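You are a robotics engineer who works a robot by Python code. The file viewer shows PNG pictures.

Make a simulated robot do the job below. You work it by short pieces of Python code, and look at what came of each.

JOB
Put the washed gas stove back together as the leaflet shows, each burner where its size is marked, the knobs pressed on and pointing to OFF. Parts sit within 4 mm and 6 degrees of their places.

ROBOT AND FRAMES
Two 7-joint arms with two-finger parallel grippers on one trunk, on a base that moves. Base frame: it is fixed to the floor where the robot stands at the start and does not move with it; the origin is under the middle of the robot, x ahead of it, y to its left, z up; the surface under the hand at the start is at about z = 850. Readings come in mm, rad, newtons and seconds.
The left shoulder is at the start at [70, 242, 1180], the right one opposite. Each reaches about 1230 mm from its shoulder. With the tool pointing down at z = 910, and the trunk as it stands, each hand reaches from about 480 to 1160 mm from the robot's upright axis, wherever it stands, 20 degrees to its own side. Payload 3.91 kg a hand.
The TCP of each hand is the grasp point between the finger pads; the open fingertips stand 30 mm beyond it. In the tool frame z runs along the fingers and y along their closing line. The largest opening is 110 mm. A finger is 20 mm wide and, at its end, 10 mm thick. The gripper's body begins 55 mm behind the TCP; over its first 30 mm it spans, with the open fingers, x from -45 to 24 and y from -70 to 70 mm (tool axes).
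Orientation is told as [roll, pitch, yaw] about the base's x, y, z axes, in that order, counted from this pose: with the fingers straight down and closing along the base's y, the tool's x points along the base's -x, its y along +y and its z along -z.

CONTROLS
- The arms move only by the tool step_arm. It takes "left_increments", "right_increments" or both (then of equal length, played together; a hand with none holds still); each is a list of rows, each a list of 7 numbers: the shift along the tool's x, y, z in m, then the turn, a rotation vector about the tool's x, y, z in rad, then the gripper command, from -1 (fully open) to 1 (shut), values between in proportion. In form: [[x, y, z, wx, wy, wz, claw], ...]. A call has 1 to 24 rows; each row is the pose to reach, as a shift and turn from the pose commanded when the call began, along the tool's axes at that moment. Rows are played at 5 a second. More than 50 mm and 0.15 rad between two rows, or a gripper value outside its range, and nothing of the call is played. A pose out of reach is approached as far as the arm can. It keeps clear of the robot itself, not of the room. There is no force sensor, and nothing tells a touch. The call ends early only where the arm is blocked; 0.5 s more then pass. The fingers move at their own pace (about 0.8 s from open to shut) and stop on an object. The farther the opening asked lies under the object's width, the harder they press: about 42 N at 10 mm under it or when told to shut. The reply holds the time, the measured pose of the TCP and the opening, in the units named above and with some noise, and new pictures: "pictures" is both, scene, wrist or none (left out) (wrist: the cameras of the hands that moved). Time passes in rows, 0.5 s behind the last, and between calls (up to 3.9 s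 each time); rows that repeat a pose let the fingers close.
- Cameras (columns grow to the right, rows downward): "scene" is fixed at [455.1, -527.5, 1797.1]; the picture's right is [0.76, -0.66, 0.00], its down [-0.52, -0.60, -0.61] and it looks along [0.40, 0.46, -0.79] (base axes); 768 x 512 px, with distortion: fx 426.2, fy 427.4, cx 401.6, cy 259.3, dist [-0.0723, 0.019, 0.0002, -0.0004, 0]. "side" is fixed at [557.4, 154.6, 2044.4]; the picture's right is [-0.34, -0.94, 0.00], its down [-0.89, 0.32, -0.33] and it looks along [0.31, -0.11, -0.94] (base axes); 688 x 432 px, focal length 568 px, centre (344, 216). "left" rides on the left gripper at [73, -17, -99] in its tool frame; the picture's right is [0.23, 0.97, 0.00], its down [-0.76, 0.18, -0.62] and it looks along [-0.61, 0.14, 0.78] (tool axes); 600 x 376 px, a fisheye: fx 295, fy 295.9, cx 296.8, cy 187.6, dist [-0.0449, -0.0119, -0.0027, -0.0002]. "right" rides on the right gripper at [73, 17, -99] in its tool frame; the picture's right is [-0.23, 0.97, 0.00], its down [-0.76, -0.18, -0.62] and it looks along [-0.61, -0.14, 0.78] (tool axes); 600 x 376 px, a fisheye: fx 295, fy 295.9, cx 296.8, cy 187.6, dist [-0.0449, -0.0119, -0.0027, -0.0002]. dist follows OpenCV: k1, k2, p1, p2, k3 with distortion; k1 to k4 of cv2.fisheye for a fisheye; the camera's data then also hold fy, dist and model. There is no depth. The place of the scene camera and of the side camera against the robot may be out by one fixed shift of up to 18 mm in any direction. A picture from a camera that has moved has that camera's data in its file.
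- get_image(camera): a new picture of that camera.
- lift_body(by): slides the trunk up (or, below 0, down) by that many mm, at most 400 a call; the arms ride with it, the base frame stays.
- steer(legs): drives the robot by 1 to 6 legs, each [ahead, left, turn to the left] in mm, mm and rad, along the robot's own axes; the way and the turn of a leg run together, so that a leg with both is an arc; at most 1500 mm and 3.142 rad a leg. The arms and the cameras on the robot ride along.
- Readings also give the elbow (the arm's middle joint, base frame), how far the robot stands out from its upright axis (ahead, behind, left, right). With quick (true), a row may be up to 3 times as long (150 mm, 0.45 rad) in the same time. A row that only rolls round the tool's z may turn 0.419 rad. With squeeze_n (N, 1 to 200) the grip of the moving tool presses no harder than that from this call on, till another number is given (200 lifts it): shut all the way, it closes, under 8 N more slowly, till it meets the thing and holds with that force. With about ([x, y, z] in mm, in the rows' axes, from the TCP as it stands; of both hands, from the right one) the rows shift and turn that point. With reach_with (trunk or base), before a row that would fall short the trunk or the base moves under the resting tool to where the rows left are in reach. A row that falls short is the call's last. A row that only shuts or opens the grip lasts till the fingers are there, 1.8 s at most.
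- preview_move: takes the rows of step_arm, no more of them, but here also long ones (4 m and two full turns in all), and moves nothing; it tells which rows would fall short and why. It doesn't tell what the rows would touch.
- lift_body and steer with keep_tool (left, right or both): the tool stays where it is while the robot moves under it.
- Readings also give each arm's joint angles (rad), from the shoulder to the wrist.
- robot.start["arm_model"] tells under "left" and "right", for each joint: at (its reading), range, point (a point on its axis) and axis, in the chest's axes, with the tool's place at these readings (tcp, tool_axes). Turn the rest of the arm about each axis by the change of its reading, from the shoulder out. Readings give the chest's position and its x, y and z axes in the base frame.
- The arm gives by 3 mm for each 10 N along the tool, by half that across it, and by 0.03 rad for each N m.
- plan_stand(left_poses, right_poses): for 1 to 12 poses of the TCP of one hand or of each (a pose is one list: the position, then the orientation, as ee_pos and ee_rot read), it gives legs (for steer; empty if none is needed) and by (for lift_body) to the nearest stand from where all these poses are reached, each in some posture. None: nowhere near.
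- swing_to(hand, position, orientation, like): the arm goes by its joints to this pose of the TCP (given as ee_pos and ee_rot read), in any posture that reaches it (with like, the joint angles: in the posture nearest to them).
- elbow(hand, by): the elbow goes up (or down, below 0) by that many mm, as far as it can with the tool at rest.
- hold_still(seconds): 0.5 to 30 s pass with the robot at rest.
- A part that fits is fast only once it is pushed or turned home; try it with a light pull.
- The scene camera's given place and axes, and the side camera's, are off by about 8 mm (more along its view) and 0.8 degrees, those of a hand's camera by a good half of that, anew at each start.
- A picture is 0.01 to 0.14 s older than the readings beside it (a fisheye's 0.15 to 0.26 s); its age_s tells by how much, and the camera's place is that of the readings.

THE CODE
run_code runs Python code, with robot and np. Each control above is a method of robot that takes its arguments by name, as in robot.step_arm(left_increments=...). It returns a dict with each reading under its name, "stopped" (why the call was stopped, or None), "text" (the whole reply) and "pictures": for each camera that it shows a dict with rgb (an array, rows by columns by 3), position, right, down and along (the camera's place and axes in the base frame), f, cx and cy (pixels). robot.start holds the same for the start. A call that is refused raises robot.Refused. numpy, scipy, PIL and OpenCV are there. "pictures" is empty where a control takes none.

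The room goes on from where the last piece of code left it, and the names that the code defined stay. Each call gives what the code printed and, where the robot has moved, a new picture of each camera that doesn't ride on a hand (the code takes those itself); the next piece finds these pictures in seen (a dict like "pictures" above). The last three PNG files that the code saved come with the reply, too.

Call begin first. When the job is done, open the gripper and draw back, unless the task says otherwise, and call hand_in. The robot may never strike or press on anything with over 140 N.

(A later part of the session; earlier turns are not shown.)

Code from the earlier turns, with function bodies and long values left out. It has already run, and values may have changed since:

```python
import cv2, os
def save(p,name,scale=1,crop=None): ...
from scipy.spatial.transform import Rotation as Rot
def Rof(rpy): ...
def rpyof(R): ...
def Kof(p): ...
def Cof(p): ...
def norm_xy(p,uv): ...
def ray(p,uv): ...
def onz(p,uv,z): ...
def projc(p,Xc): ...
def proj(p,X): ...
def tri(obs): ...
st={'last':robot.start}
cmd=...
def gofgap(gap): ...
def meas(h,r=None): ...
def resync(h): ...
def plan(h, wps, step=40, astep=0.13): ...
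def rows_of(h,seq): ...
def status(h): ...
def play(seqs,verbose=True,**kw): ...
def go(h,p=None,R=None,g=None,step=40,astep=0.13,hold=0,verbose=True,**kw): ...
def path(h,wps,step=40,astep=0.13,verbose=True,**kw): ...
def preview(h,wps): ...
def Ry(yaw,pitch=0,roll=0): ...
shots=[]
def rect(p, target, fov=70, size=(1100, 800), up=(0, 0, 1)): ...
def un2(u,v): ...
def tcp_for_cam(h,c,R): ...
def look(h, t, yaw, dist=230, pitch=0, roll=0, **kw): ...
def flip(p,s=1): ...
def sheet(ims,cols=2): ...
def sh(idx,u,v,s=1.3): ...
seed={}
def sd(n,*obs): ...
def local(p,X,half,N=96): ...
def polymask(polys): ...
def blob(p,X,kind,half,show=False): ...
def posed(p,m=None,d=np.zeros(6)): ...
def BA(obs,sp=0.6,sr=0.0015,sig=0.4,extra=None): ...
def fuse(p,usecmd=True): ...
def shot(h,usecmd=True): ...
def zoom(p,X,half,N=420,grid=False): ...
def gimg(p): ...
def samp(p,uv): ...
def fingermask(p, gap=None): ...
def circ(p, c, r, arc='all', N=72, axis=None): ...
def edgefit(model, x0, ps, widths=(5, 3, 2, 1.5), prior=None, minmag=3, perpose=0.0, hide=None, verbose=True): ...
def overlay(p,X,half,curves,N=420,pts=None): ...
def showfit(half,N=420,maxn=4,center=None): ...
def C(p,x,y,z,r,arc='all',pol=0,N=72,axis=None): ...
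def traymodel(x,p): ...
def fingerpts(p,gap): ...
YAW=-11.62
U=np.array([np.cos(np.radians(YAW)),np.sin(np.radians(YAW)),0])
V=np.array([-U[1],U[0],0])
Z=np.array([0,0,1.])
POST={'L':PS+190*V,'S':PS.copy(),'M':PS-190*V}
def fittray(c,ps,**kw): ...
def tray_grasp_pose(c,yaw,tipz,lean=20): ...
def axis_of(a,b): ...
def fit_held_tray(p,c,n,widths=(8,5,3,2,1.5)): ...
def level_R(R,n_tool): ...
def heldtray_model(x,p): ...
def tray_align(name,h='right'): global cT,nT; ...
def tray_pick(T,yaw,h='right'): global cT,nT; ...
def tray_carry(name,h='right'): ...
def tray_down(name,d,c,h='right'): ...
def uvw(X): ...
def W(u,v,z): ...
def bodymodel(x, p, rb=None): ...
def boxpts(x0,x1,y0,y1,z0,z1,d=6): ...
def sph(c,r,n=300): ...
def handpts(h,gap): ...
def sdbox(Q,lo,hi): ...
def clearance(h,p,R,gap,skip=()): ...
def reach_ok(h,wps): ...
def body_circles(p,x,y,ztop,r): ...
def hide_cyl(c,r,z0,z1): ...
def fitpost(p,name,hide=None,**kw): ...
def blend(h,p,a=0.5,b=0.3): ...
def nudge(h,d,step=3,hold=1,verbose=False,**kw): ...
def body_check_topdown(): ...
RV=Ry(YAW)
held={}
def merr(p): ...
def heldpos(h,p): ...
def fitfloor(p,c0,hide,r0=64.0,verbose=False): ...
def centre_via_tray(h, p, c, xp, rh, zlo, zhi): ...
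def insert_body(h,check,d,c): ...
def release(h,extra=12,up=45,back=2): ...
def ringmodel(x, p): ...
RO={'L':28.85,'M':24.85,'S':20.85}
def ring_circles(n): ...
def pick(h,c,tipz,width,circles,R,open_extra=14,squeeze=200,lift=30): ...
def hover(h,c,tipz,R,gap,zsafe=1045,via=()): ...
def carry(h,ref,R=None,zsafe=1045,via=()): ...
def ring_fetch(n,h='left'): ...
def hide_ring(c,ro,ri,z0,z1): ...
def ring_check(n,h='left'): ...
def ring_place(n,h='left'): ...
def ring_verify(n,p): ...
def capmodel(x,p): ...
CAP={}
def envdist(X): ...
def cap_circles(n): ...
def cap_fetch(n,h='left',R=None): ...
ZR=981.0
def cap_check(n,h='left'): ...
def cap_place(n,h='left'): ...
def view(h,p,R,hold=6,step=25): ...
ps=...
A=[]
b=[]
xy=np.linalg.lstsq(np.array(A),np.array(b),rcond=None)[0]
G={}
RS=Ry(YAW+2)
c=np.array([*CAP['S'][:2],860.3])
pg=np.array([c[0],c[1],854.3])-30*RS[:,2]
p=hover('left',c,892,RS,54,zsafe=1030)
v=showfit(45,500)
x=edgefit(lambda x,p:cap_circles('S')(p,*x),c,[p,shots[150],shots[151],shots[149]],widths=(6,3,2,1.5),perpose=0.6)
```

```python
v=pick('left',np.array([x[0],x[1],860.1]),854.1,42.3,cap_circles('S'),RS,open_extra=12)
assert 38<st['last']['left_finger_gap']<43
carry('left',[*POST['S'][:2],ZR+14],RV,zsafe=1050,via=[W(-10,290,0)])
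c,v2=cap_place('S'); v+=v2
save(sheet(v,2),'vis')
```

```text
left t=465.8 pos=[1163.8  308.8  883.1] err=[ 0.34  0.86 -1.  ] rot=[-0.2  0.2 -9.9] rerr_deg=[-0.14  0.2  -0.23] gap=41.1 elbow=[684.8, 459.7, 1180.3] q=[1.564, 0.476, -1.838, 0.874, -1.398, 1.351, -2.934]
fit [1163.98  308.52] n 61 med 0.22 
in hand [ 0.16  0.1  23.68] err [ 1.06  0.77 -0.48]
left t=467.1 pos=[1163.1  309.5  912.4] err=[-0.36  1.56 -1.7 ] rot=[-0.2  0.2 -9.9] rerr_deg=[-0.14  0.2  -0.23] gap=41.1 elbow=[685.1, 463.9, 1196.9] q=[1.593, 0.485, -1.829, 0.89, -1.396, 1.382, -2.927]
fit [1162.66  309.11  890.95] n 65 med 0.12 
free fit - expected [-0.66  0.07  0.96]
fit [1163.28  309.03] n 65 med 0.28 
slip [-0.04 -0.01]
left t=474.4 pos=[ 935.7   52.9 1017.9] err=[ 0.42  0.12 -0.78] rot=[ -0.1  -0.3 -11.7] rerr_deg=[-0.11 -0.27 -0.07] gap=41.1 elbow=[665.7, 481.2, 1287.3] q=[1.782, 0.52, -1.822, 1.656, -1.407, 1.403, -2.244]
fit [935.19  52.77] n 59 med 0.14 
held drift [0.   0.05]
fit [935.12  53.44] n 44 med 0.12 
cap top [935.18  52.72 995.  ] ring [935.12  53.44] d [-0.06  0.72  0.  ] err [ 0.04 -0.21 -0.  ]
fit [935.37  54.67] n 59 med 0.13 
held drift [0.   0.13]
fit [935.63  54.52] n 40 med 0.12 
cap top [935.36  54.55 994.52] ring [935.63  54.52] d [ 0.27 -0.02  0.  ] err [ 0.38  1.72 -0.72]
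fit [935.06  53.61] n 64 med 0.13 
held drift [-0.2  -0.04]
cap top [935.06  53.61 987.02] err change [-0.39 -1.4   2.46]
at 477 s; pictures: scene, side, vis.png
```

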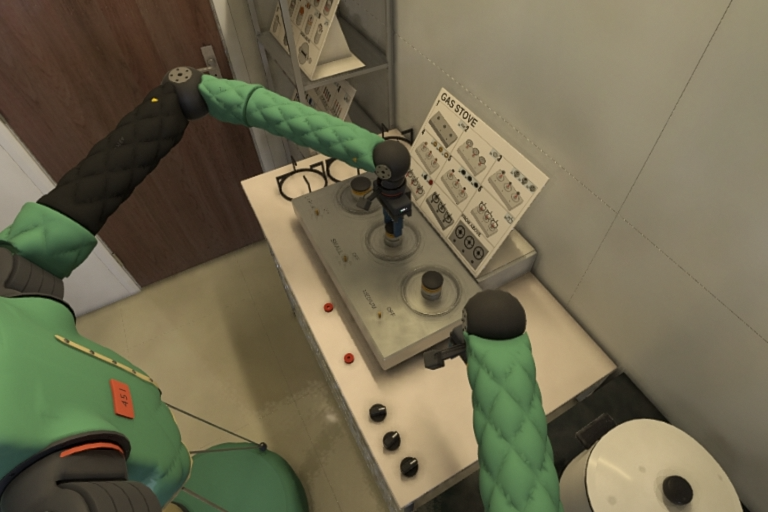

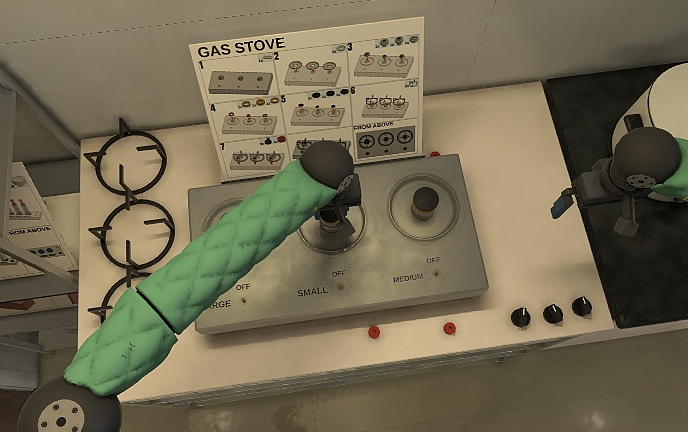

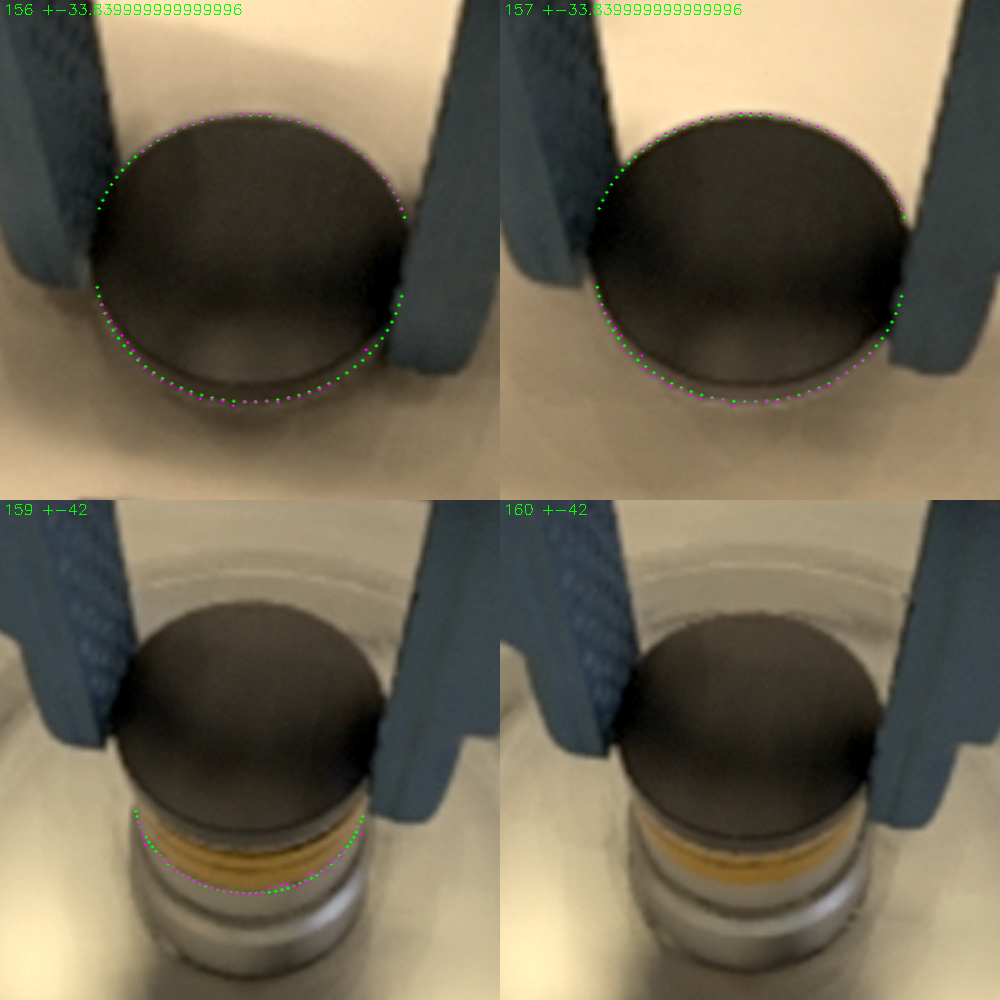

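```python
p=release('left',extra=12,back=1.5)
go('left',[860,80,1075],RV,g=-1,verbose=False)
pa=look('left',POST['S']+[0,0,15],YAW,240,pitch=-48,step=20)
go('left',[850,250,1075],RV,verbose=False)
GD=np.array([73.,81,8,65,10,2.5]) # rin,rout,hring,ztop,harm,half thickness
def seg(a,b,out,pol,N):
    t=np.linspace(0,1,N)[:,None]; d=(b-a)/np.linalg.norm(b-a)
    return (a+(b-a)*t,np.tile(d,(N,1)),np.tile(out,(N,1)),pol)
def grate_parts(p,c,th,D=None,n=Z,side=None):
    rin,rout,hr,zt,ha,ht=GD if D is None else D; c=np.array(c,float)
    parts=[(*circ(p,c+n*hr,rout,(100,260),140,n),1),(*circ(p,c,rout,(-70,70),140,n),1),(*circ(p,c+n*hr,rin,(-70,70),140,n),-1),(*circ(p,c,rin,(115,245),140,n),-1)]
    e0=np.array([np.cos(th),np.sin(th),0]); e0=e0-n*(e0@n); e0/=np.linalg.norm(e0); e1=np.cross(n,e0)
    for k,e in enumerate((e0,e1,-e0,-e1)):
        l=np.cross(n,e); o=(p['position']-c)@l; s=np.sign(o)
        if abs(o)<ht: 
            parts+=[seg(c+n*zt+e*39+l*ht*q,c+n*zt+e*72+l*ht*q,l*q,1,12) for q in(-1,1)]
        else:
            parts+=[seg(c+n*zt+e*39-l*ht*s,c+n*zt+e*72-l*ht*s,-l*s+n,1,12),seg(c+n*(zt-ha)+e*39+l*ht*s,c+n*(zt-ha)+e*68+l*ht*s,l*s-n,1,12)]
    return parts
th0=np.radians(YAW)
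def gm(x,p): return grate_parts(p,x[:3],x[3]/80,x[4:10])
x=edgefit(gm,[*W(-110,420,850.5),th0*80,*GD],[shots[i] for i in(153,154,11,12,87)],perpose=0.6,widths=(5,3,2,1.5)); v=showfit(110,500,3)
print(uvw(x[:3]),np.degrees(x[3]/80)-YAW); GD=x[4:10].copy(); GR={1:x[:4].copy()}
for k,c0,ids in((2,W(57,419,851),(152,149,150,12,154)),(3,W(228,430,851),(151,150,149))):
    x=edgefit(lambda x,p:grate_parts(p,x[:3],x[3]/80),[*c0,th0*80],[shots[i] for i in ids],perpose=0.6,widths=(6,3,2,1.5)); GR[k]=x; v+=showfit(110,500,1); print(uvw(x[:3]),np.degrees(x[3]/80)-YAW)
v.append(zoom(pa,POST['S']+[0,0,12],42,500))
save(sheet(v,3),'vis')
```

```text
162 left [ 836.9   76.4 1040.6] err [ 0.68  0.53 -1.63] elbow [597.5, 586.6, 1284.6] q [1.813, 0.75, -1.89, 2.246, -2.402, 1.192, -1.602]
fit [910.93 486.34 850.2  -16.21  71.2   79.53   6.86  68.45   9.89   2.58] n 1091 med 0.13 dp [[0.4, 0.1, -0.1], [-0.3, -0.4, 0.4], [0.1, 0.5, -0.2], [-0.1, -0.4, -0.1], [-0.1, 0.2, 0.0]]
[-110.98  419.69  850.2 ] 0.012750068670856152
fit [1075.38  452.93  850.26  -16.25] n 1252 med 0.13 dp [[0.4, 0.4, 0.1], [-0.8, 0.1, -0.0], [0.3, -0.1, -0.4], [0.3, -0.1, 0.2], [-0.2, -0.3, 0.1]]
[ 56.83 420.09 850.26] -0.015901289999336043
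fit [1247.9   429.41  850.43  -16.92] n 700 med 0.13 dp [[0.2, -0.2, 0.4], [0.4, -0.1, -0.2], [-0.5, 0.4, -0.2]]
[230.55 431.79 850.43] -0.49457763914039
at 485 s; pictures: scene, side, vis.png
```

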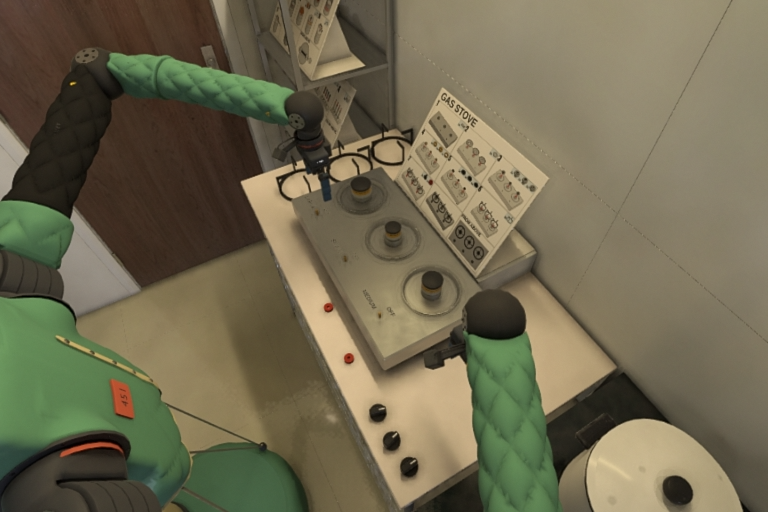

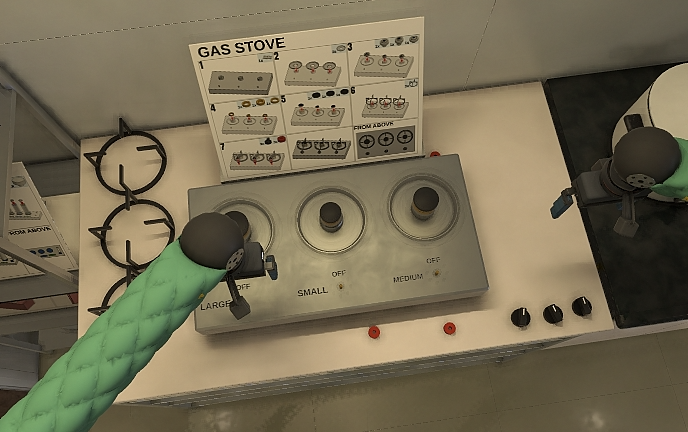

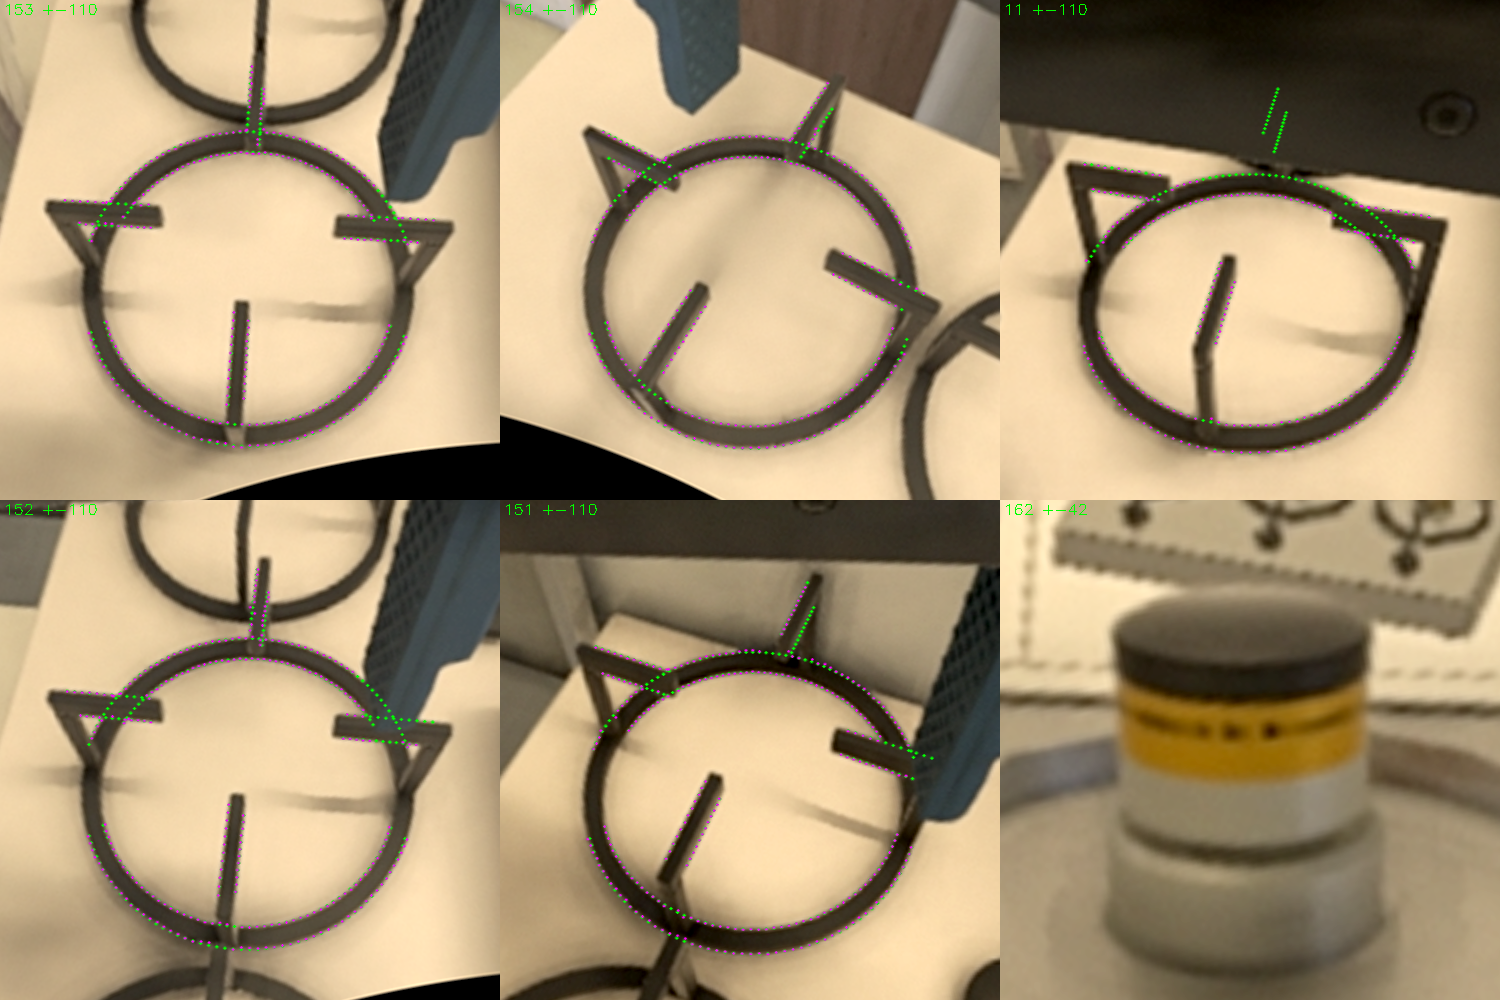

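```python
def grate_fit_held(p,c,th,n,widths=(6,3,2,1.5),hide=None):
    x=edgefit(lambda x,p:grate_parts(p,x[:3],x[3]/80,None,axis_of(x[4],x[5])),[*c,th*80,100*n[0]/n[2],100*n[1]/n[2]],[p],widths=widths,hide=hide)
    n=axis_of(x[4],x[5]); th=x[3]/80
    print('grate uvw',uvw(x[:3]),'yaw',round(np.degrees(th)-YAW,2),'tilt U,V',np.degrees([n@U,n@V]))
    return x[:3],th,n
def grate_store(h,p,c,th,n):
    t,R=p['tcp']; e0=np.array([np.cos(th),np.sin(th),0]); e0=e0-n*(e0@n); e0/=np.linalg.norm(e0)
    held[h]=dict(c=R.T@(c-t),n=R.T@n,e=R.T@e0,width=5)
def grate_pred(h,p):
    t,R=p['tcp']; e=R@held[h]['e']; return t+R@held[h]['c'],np.arctan2(e[1],e[0]),R@held[h]['n']
def grate_pick(k,h='left'):
    c=GR[k][:3].copy(); th=GR[k][3]/80
    def gp(c,th):
        e1=np.array([-np.sin(th),np.cos(th),0]); return c-e1*46,Ry(np.degrees(th)+90)
    g,R=gp(c,th); print(clearance(h,np.array([g[0],g[1],933.]),R,18))
    p=hover(h,g,935,R,18,zsafe=1075)
    x=edgefit(lambda x,p:grate_parts(p,x[:3],x[3]/80),[*c,th*80],[p],widths=(6,3,2,1.5),prior=[9,9,2,9]); v=showfit(110,500)
    assert np.linalg.norm(x[:3]-c)<4
    c=x[:3]; th=x[3]/80; g,R=gp(c,th); pg=np.array([g[0],g[1],c[2]+53+30])
    path(h,[dict(p=pg,R=R,step=6,hold=1),dict(g=gofgap(9),hold=1),dict(g=1,hold=3)])
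    p=shot(h); grate_store(h,p,*grate_fit_held(p,c,th,Z)); c0=held[h]['c'].copy()
    nudge(h,[0,0,22],step=4,hold=5,verbose=True)
    p=shot(h); grate_store(h,p,*grate_fit_held(p,*grate_pred(h,p),widths=(10,6,3,2,1.5))); v+=showfit(110,500); print('shift in hand',held[h]['c']-c0)
    st['last']=robot.hold_still(seconds=2); c0=held[h]['c'].copy()
    p=shot(h); grate_store(h,p,*grate_fit_held(p,*grate_pred(h,p))); print('creep',held[h]['c']-c0)
    return v
v=grate_pick(1); save(sheet(v,2),'vis'); save(flip(shots[-1],2),'L')
```

```text
[(np.float64(53.0), ('finger', 'table')), (np.float64(73.0), ('finger', 'stove')), (np.float64(79.1), ('cam', 'stove'))]
left t=490.5 pos=[901.  442.8 965. ] err=[-0.67  1.52  0.  ] rot=[ 0.2  0.1 78.4] rerr_deg=[-0.07  0.25 -0.01] gap=17.9 elbow=[477.0, 697.2, 1271.6] q=[1.885, 1.054, -2.056, 1.726, -1.449, 1.339, -1.152]
fit [911.37 486.23 850.28 -16.74] n 177 med 0.24 
left t=493.5 pos=[901.8 442.4 933.7] err=[-0.02  1.17  0.42] rot=[ 0.   0.1 78.1] rerr_deg=[-0.06  0.01  0.08] gap=5.3 elbow=[479.1, 695.3, 1258.2] q=[1.866, 1.045, -2.086, 1.724, -1.464, 1.288, -1.152]
fit [911.52 487.12 849.98 -17.    -0.25  -0.26] n 149 med 0.21 
grate uvw [-110.56  420.57  849.98] yaw -0.56 tilt U,V [-0.11 -0.17]
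left t=495.8 pos=[901.9 440.6 954.2] err=[ 0.08 -0.63 -1.08] rot=[ 0.1  0.3 78.1] rerr_deg=[-0.32  0.13  0.08] gap=5.3 elbow=[473.8, 694.6, 1269.2] q=[1.885, 1.051, -2.068, 1.73, -1.45, 1.318, -1.154]
fit [911.   485.75 871.17 -16.93  -0.14  -0.  ] n 150 med 0.25 
grate uvw [-110.79  419.13  871.17] yaw -0.51 tilt U,V [-0.08 -0.02]
shift in hand [ 0.    0.02 -0.09]
fit [910.99 485.79 871.11 -16.91  -0.12   0.04] n 148 med 0.25 
grate uvw [-110.8   419.16  871.11] yaw -0.49 tilt U,V [-0.07  0.01]
creep [0.   0.   0.02]
at 498 s; pictures: scene, side, vis.png, L.png
```

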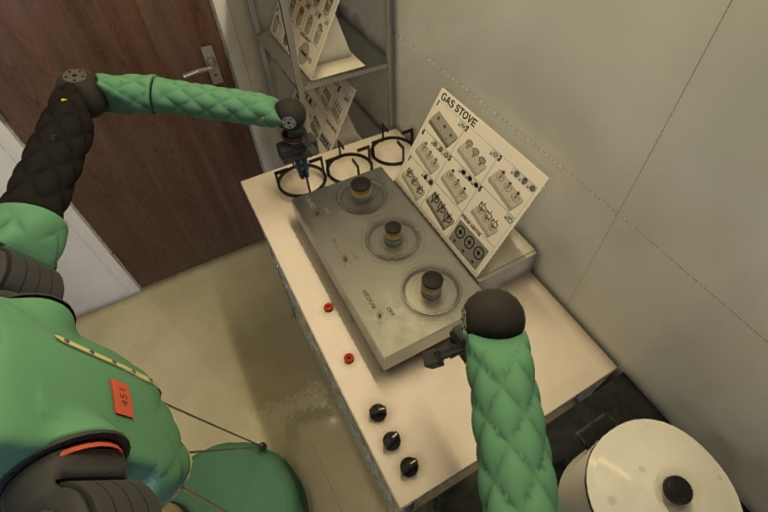

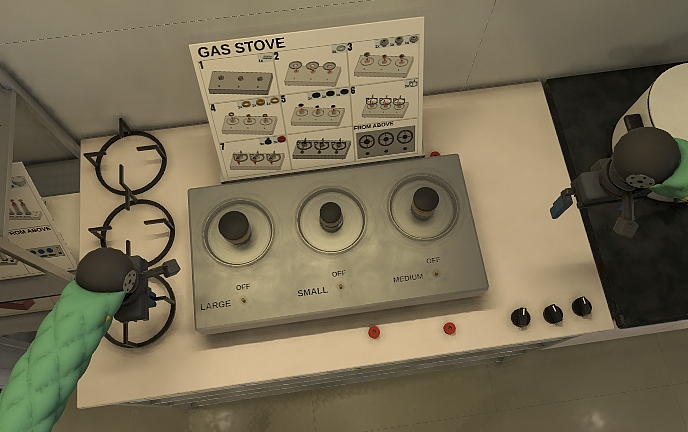

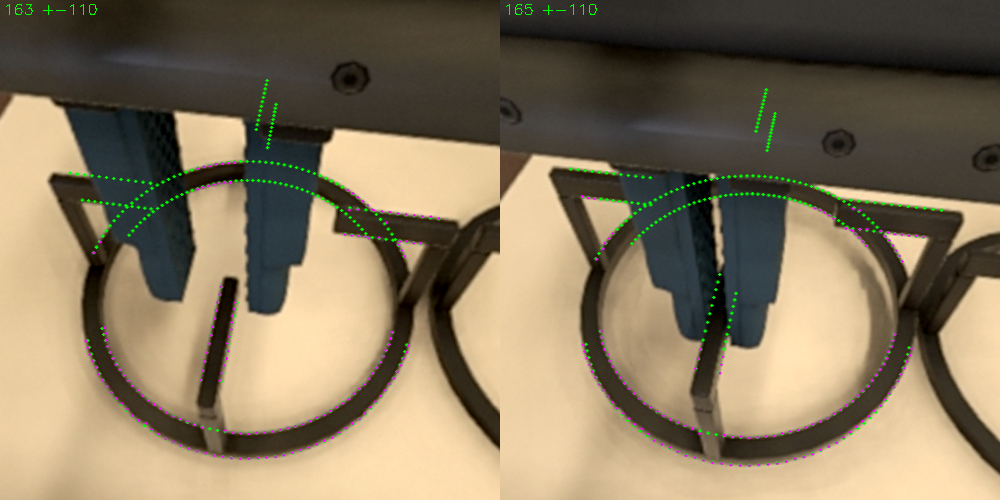

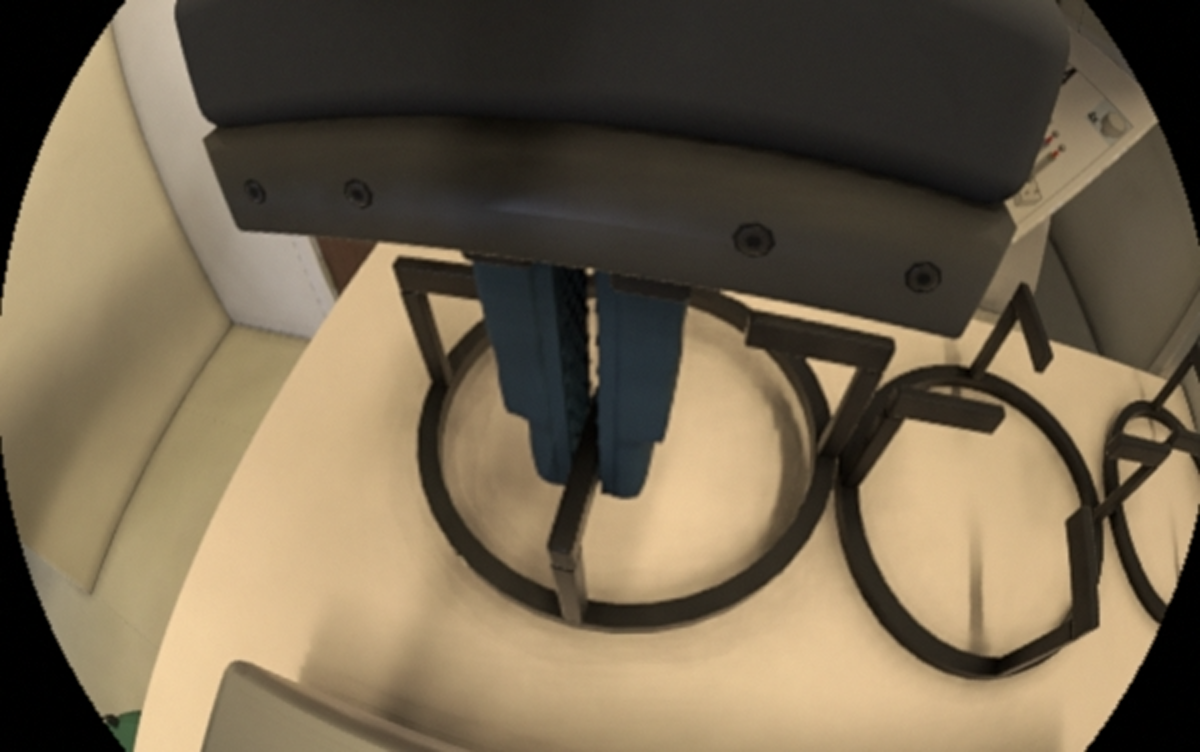

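```python
go('right',[680,-440,1100],RV,verbose=False)
def hide_grate(c,th,n=Z):
    def f(p):
        m=np.zeros((376,600),np.uint8); rin,rout,hr,zt,ha,ht=GD
        e0=np.array([np.cos(th),np.sin(th),0]); e1=np.cross(n,e0)
        def hull(P): cv2.fillConvexPoly(m,cv2.convexHull(np.round(proj(p,np.array(P))*8).astype(np.int32)),1,shift=3)
        A=np.linspace(0,2*np.pi,49)
        for a,b in zip(A[:-1],A[1:]): hull([c+r*(np.cos(t)*e0+np.sin(t)*e1)+z*n for t in(a,b) for r in(rin,rout) for z in(0,hr)])
        for e in(e0,e1,-e0,-e1):
            l=np.cross(n,e)
            hull([c+r*e+s*ht*l+z*n for r in(34,rout) for s in(-1,1) for z in(zt-ha,zt)]); hull([c+r*e+s*ht*l+z*n for r in(rin,rout) for s in(-1,1) for z in(0,zt)])
        return m
    return f
def grate_carry(name,zbot,h='left'):
    R=level_R(cmd[h]['R'],held[h]['n']); e=R@held[h]['e']; R=Rot.from_rotvec([0,0,th0-np.arctan2(e[1],e[0])]).as_matrix()@R
    p0=cmd[h]['p']; cc=uvw(p0+cmd[h]['R']@held[h]['c'])
    via=[W(0,cc[1],0)-R@held[h]['c']] if cc[0]>20 else []
    carry(h,[*POST[name][:2],zbot],R,zsafe=1110,via=via)
def grate_check(name,h='left'):
    p=shot(h); c,th,n=grate_pred(h,p)
    hb=hide_cyl(POST[name],RO[name]+1,936,989); hg=hide_grate(c,th,n); hd=lambda p:hb(p)|hg(p)
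    x=edgefit(lambda x,p:[C(p,x[0],x[1],936.3,x[2],'all',-1,160)],[*POST[name][:2],63.9],[p],hide=hd,prior=[20,20,0.7],widths=(4,2.5,1.5)); v=showfit(100,700)
    xb=edgefit(lambda x,p:[C(p,x[0],x[1],ZR-12.3,RO[name],(-75,75),0,120)],POST[name][:2],[p],hide=hg,widths=(3,2,1.5))
    d=np.r_[x[:2]-c[:2],0]; print('grate',c,'tray',x,'burner',xb,'d',d,'err',merr(p))
    return d,c,p,v
grate_carry('M',952)
p=shot('left'); c1=held['left']['c'].copy(); grate_fit_held(p,*grate_pred('left',p),widths=(3,2,1.5)); print(uvw(grate_pred('left',p)[0]))
d,c,p,v=grate_check('M'); save(sheet(v,1),'vis'); save(flip(p,2),'L')
```

```text
left t=509.9 pos=[ 888.  -178.7 1035. ] err=[ 0.18 -0.53 -0.66] rot=[ 0.1  0.1 78.7] rerr_deg=[ 0.13 -0.07  0.14] gap=5.3 elbow=[706.6, 284.6, 1342.8] q=[1.874, 0.143, -1.895, 1.52, -1.251, 1.312, -0.48]
fit [ 897.29 -133.16  952.24  -16.15   -0.13   -0.07] n 144 med 0.27 
grate uvw [   0.45 -189.87  952.24] yaw 0.05 tilt U,V [-0.07 -0.06]
[   0.45 -189.77  952.14]
fit [ 899.24 -132.73   62.45] n 89 med 0.15 
fit [ 896.16 -139.35] n 12 med 0.1 
grate [ 897.32 -133.07  952.14] tray [ 899.24 -132.73   62.45] burner [ 896.16 -139.35] d [1.92 0.35 0.  ] err [0.69 0.03 0.12]
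at 510 s; pictures: scene, side, vis.png, L.png
```

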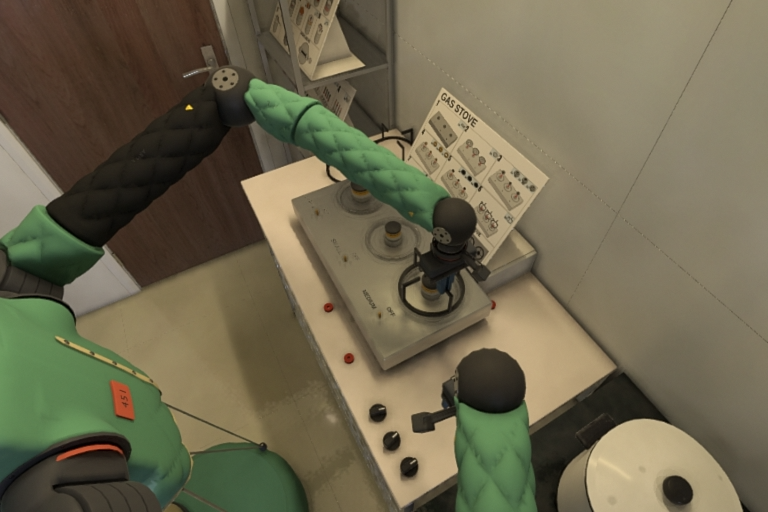

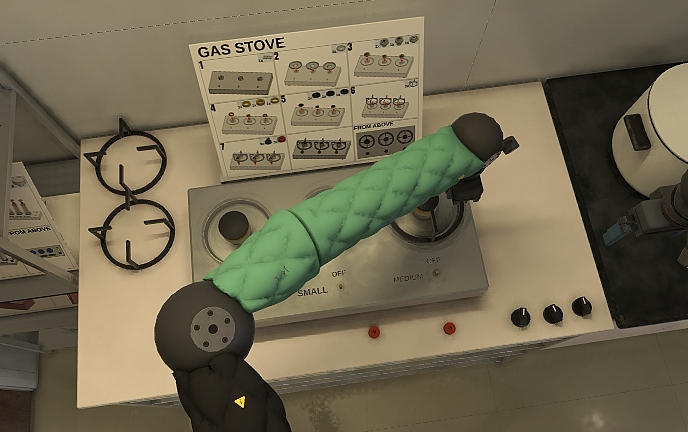

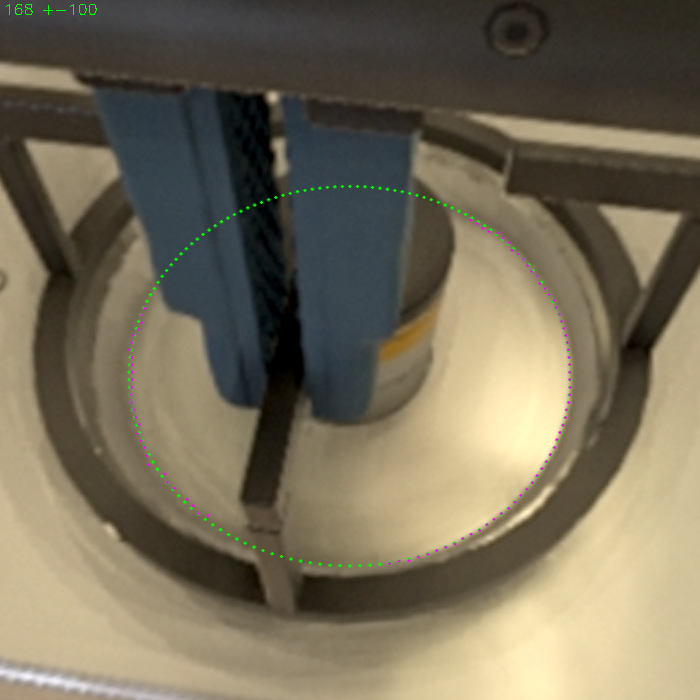

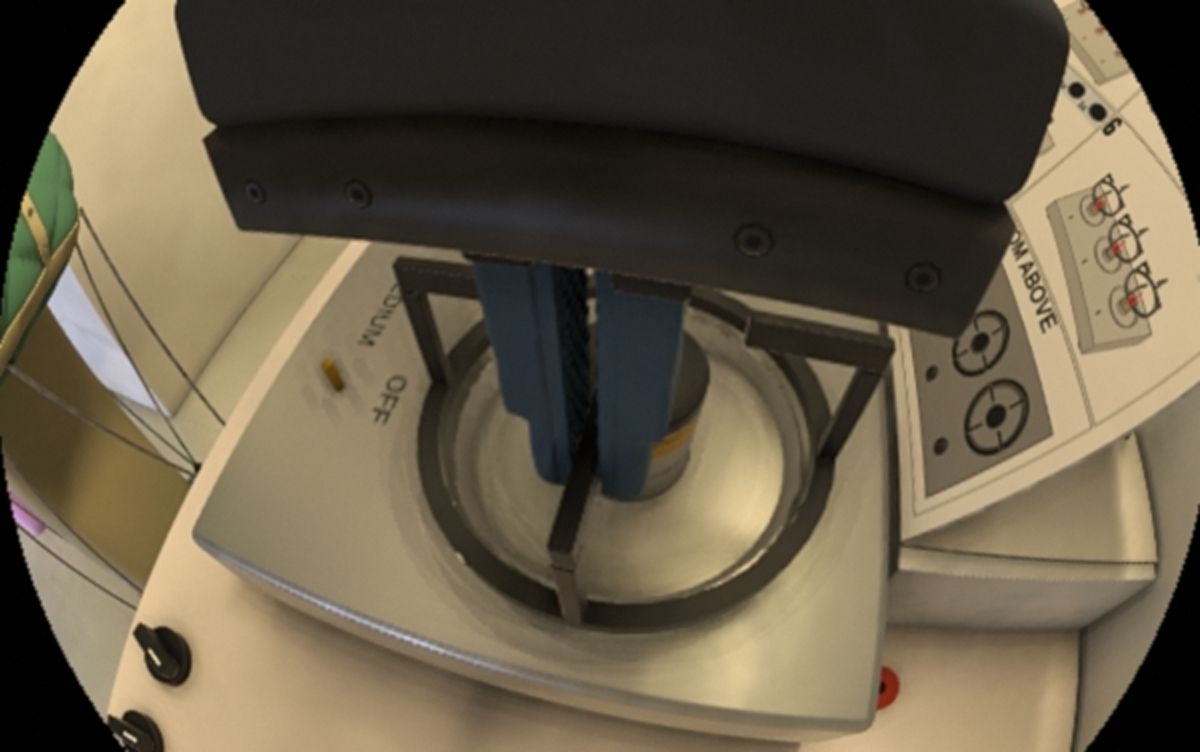

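```python
def polar(p,c,z,r0=56,r1=86,N=720,M=240):
    a=np.radians(np.arange(N)*360/N); r=np.linspace(r1,r0,M); A,Rr=np.meshgrid(a,r)
    X=np.array([c[0],c[1],z])+np.cos(A)[...,None]*Rr[...,None]*U+np.sin(A)[...,None]*Rr[...,None]*V
    uv=proj(p,X.reshape(-1,3)).astype(np.float32).reshape(M,N,2)
    im=cv2.remap(p['rgb'],uv[...,0],uv[...,1],cv2.INTER_CUBIC).astype(np.float32); lo,hi=np.percentile(im,1),np.percentile(im,99.7)
    im=(((im-lo)/(hi-lo)).clip(0,1)*255).astype(np.uint8); im=cv2.resize(im,None,fx=2,fy=1)
    for rr in(60,65,70,75):
        y=int(round((r1-rr)/(r1-r0)*(M-1))); im[y,::12]=(0,255,0); im[y,1::12]=(0,255,0)
    return im
def spindle_fit(p,c0,hide=None,ztop=953.5,zbot=934.5,zlo=937,zhi=951,verbose=True):
    def mdl(x,p):
        c=np.array([x[0],x[1],0]); d=p['position']-c; d[2]=0; d/=np.linalg.norm(d); l=np.cross(Z,d)
        return [seg(c+l*s*3+Z*zlo,c+l*s*3+Z*zhi,l*s,0,10) for s in(-1,1)]+[C(p,x[0],x[1],ztop,3,(110,250),0,24),C(p,x[0],x[1],zbot,3,(-70,70),0,24)]
    return np.r_[edgefit(mdl,c0[:2],[p],hide=hide,widths=(4,2,1.5),verbose=verbose),ztop]
SP={n:W(-140,vv,953.5) for n,vv in(('L',190),('S',0),('M',-190))}
xs=spindle_fit(p,SP['M']); print(xs-SP['M']); v=showfit(22,480)
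o=blob(p,SP['M']-[0,0,9.8],'gold',18); print(onz(p,o[0],943.7)-SP['M'])
save(np.vstack([polar(p,c,946),polar(shots[144],POST['M'],946),polar(shots[118],POST['M'],946),np.hstack(v+[np.zeros((480,960,3),np.uint8)])]),'vis')
```

```text
fit [ 761.69 -105.  ] n 38 med 0.22 
[2.   0.01 0.  ]
Traceback (most recent call last):
  File "code67", line 18, in <module>
    o=blob(p,SP['M']-[0,0,9.8],'gold',18); print(onz(p,o[0],943.7)-SP['M'])
                                                       ~^^^
TypeError: 'NoneType' object is not subscriptable
at 510 s; pictures: none, as the robot has not moved
```

```python
v0=polar(p,c,946)
nudge('left',d*0.9,hold=4)
d,c,p,v=grate_check('M'); print(spindle_fit(p,SP['M'])-SP['M'])
save(np.vstack([v0,polar(p,c,946),polar(shots[144],POST['M'],946),polar(shots[118],POST['M'],946)]),'vis')
```

```text
fit [ 898.08 -133.11   63.04] n 87 med 0.16 
fit [ 895.65 -139.96] n 11 med 0.12 
grate [ 898.06 -132.73  952.47] tray [ 898.08 -133.11   63.04] burner [ 895.65 -139.96] d [ 0.02 -0.38  0.  ] err [-0.76  0.12  0.63]
fit [ 760.75 -105.32] n 38 med 0.24 
[ 1.05 -0.31  0.  ]
at 511 s; pictures: scene, side, vis.png
```

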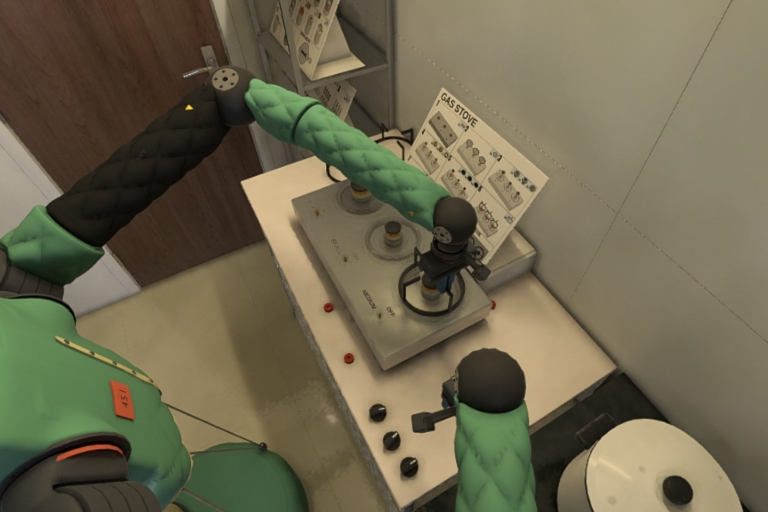

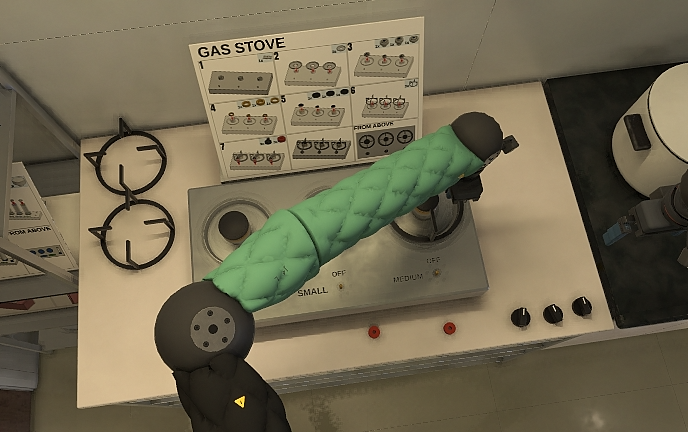

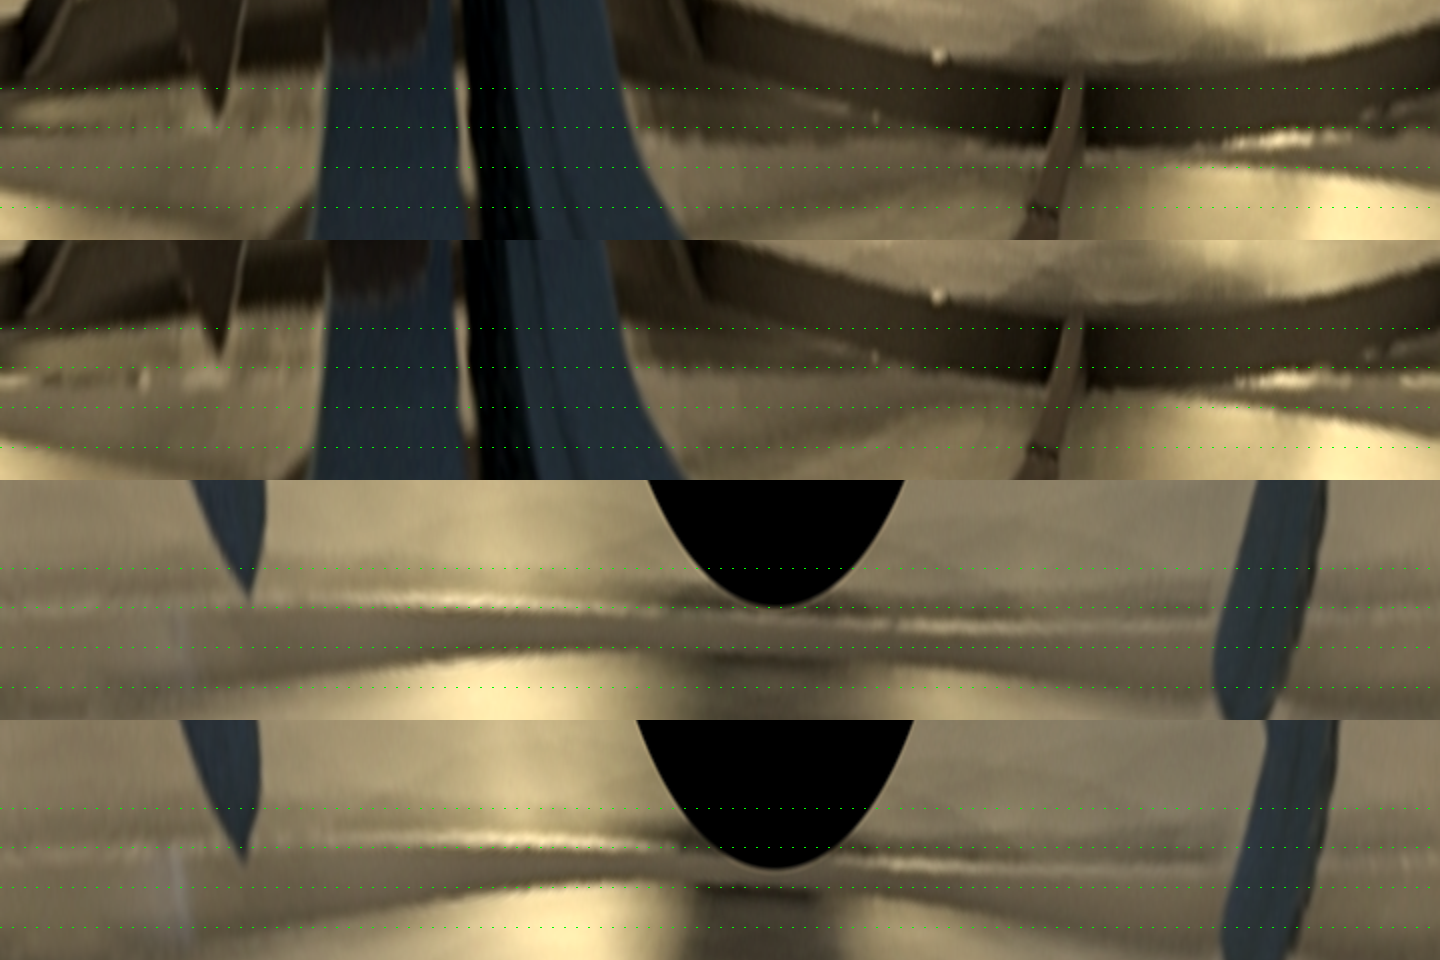

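```python
def grate_down(name,d,c,p,h='left'):
    e0=merr(p); v=[]
    nudge(h,d*0.5+[0,0,941-c[2]],step=1.5,hold=2)
    p=shot(h); pr=grate_pred(h,p); c2,th,n=grate_fit_held(p,*pr,widths=(4,2,1.5)); v+=showfit(105,600); print('pred',uvw(pr[0]),'err change',merr(p)-e0)
    if abs(c2[2]-pr[0][2])>1.2 or (merr(p)-e0)[2]>2.5: print('CAUGHT'); return False,v
    nudge(h,[0,0,933.3-c2[2]],step=1.5,hold=2)
    p=shot(h,usecmd=False); pr=grate_pred(h,p); c2,th,n=grate_fit_held(p,*pr,widths=(4,2,1.5)); v+=showfit(105,600); print('pred',uvw(pr[0]),'err change',merr(p)-e0)
    return True,v
ok,v=grate_down('M',d+np.array([-0.5,0,0]),c,p); save(sheet(v,2),'vis')
```

```text
fit [ 897.98 -132.77  941.29  -16.18   -0.46   -1.29] n 123 med 0.22 
grate uvw [   1.04 -189.34  941.29] yaw 0.04 tilt U,V [-0.11 -0.78]
pred [   0.94 -189.35  940.56] err change [ 0.15  0.13 -0.73]
fit [ 898.7  -133.47  934.79  -16.1    -0.65   -0.85] n 121 med 0.23 
grate uvw [   1.88 -189.89  934.79] yaw 0.09 tilt U,V [-0.27 -0.55]
pred [   1.74 -189.83  934.37] err change [ 1.01 -0.61  1.09]
at 515 s; pictures: scene, side, vis.png
```

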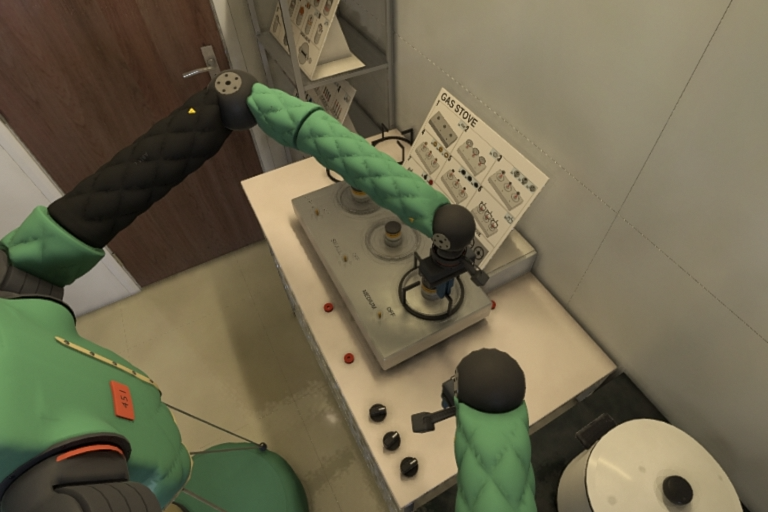

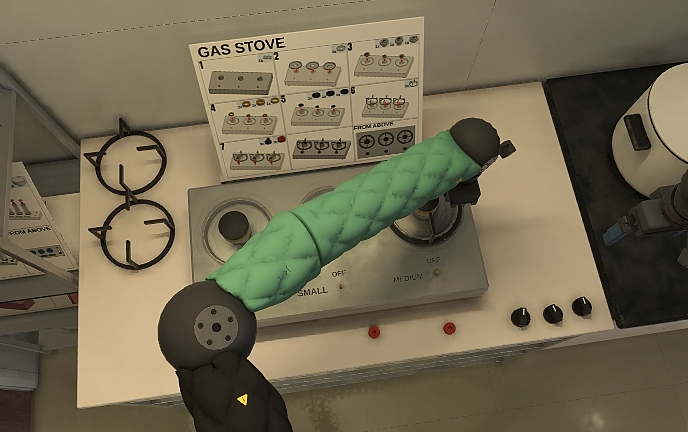

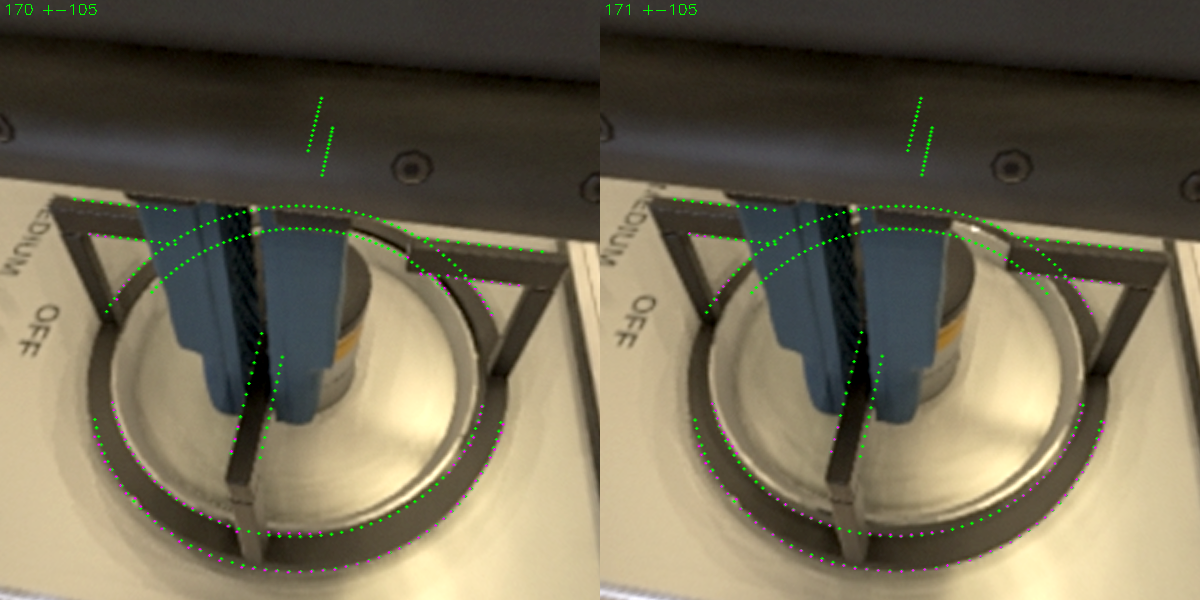

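```python
nudge('left',[0,0,-0.8])
p=release('left',extra=12,up=55,back=0.5)
grate_fit_held(p,POST['M']-[0,0,19.6],th0,Z,widths=(4,2,1.5)); v=showfit(110,500)
v+=grate_pick(2)[1:]
assert 3<st['last']['left_finger_gap']<7
grate_carry('S',952)
p=shot('left'); grate_fit_held(p,*grate_pred('left',p),widths=(3,2,1.5)); print(uvw(grate_pred('left',p)[0]))
for i in range(3):
    d,c,p,v2=grate_check('S'); print('spindle',spindle_fit(p,SP['S'],verbose=False)-SP['S'])
    if np.linalg.norm(d)<0.6: break
    nudge('left',d*0.75,hold=4)
save(sheet(v,2),'vis'); save(polar(p,c,946),'pol')
```

```text
fit [ 898.48 -131.99  935.41  -16.44   -0.32   -0.02] n 145 med 0.24 
grate uvw [   1.37 -188.47  935.41] yaw -0.16 tilt U,V [-0.18 -0.05]
[(np.float64(53.0), ('finger', 'table')), (np.float64(67.1), ('cam', 'leaf')), (np.float64(73.4), ('finger', 'stove'))]
left t=525.4 pos=[1068.   407.3  965.8] err=[ 1.9  -0.58  0.8 ] rot=[ 0.  -0.2 78.2] rerr_deg=[ 0.22 -0.05 -0.16] gap=17.4 elbow=[598.2, 585.6, 1268.7] q=[1.778, 0.749, -2.007, 1.255, -1.335, 1.335, -1.33]
fit [1075.43  452.68  850.84  -16.43] n 176 med 0.13 
left t=528.4 pos=[1066.1  407.7  931.5] err=[ 0.05  0.06 -2.34] rot=[-0.2  0.  78.2] rerr_deg=[-0.04 -0.17 -0.03] gap=5.7 elbow=[603.3, 587.8, 1252.3] q=[1.74, 0.75, -2.007, 1.257, -1.351, 1.299, -1.326]
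fit [1075.37  453.03  850.06  -16.66   -0.07   -0.17] n 144 med 0.16 
grate uvw [ 56.8  420.18 850.06] yaw -0.31 tilt U,V [-0.02 -0.11]
left t=530.7 pos=[1066.5  407.8  954.6] err=[ 0.45  0.16 -1.24] rot=[-0.2  0.3 78.2] rerr_deg=[-0.32 -0.11 -0.08] gap=5.7 elbow=[604.0, 589.9, 1258.6] q=[1.761, 0.756, -1.993, 1.26, -1.342, 1.326, -1.33]
fit [1075.59  452.57  871.95  -16.7    -0.04    0.25] n 145 med 0.24 
grate uvw [ 57.11 419.77 871.95] yaw -0.34 tilt U,V [-0.05  0.14]
shift in hand [ 0.03 -0.11 -0.02]
fit [1075.6   452.57  871.85  -16.74   -0.05    0.28] n 145 med 0.24 
grate uvw [ 57.12 419.78 871.85] yaw -0.37 tilt U,V [-0.06  0.15]
creep [ 0.   -0.01  0.04]
left t=541.5 pos=[ 924.8    8.1 1035.9] err=[-1.23  0.45  0.7 ] rot=[-0.1  0.3 78.7] rerr_deg=[-0.27 -0.02  0.1 ] gap=5.7 elbow=[673.2, 437.3, 1346.4] q=[1.901, 0.429, -1.95, 1.646, -1.286, 1.311, -0.644]
fit [934.85  52.71 952.78 -16.17  -0.08   0.3 ] n 143 med 0.28 
grate uvw [ -0.2   -0.23 952.78] yaw 0.04 tilt U,V [-0.08  0.16]
[ -0.27  -0.13 952.55]
fit [935.78  52.65  62.45] n 90 med 0.27 
fit [933.48  43.27] n 5 med 0.1 
grate [934.81  52.83 952.55] tray [935.78  52.65  62.45] burner [933.48  43.27] d [ 0.97 -0.17  0.  ] err [-0.34  0.28  1.04]
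spindle [0.65 0.18 0.  ]
fit [935.14  52.97  62.71] n 87 med 0.24 
numpy/_core/fromnumeric.py:3860: RuntimeWarning: Mean of empty slice.
  return _methods._mean(a, axis=axis, dtype=dtype,
numpy/_core/_methods.py:144: RuntimeWarning: invalid value encountered in scalar divide
  ret = ret.dtype.type(ret / rcount)
fit [935.1  52.9] n 0 med nan 
grate [935.82  52.93 951.79] tray [935.14  52.97  62.71] burner [935.1  52.9] d [-0.68  0.05  0.  ] err [ 0.08  0.62 -0.1 ]
spindle [0.32 0.   0.  ]
fit [934.82  53.04  62.86] n 81 med 0.19 
fit [936.77  48.18] n 1 med 0.0 
grate [935.65  52.97 951.79] tray [934.82  53.04  62.86] burner [936.77  48.18] d [-0.83  0.07  0.  ] err [ 0.59  0.63 -0.1 ]
spindle [0.2  0.09 0.  ]
at 545 s; pictures: scene, side, vis.png, pol.png
```

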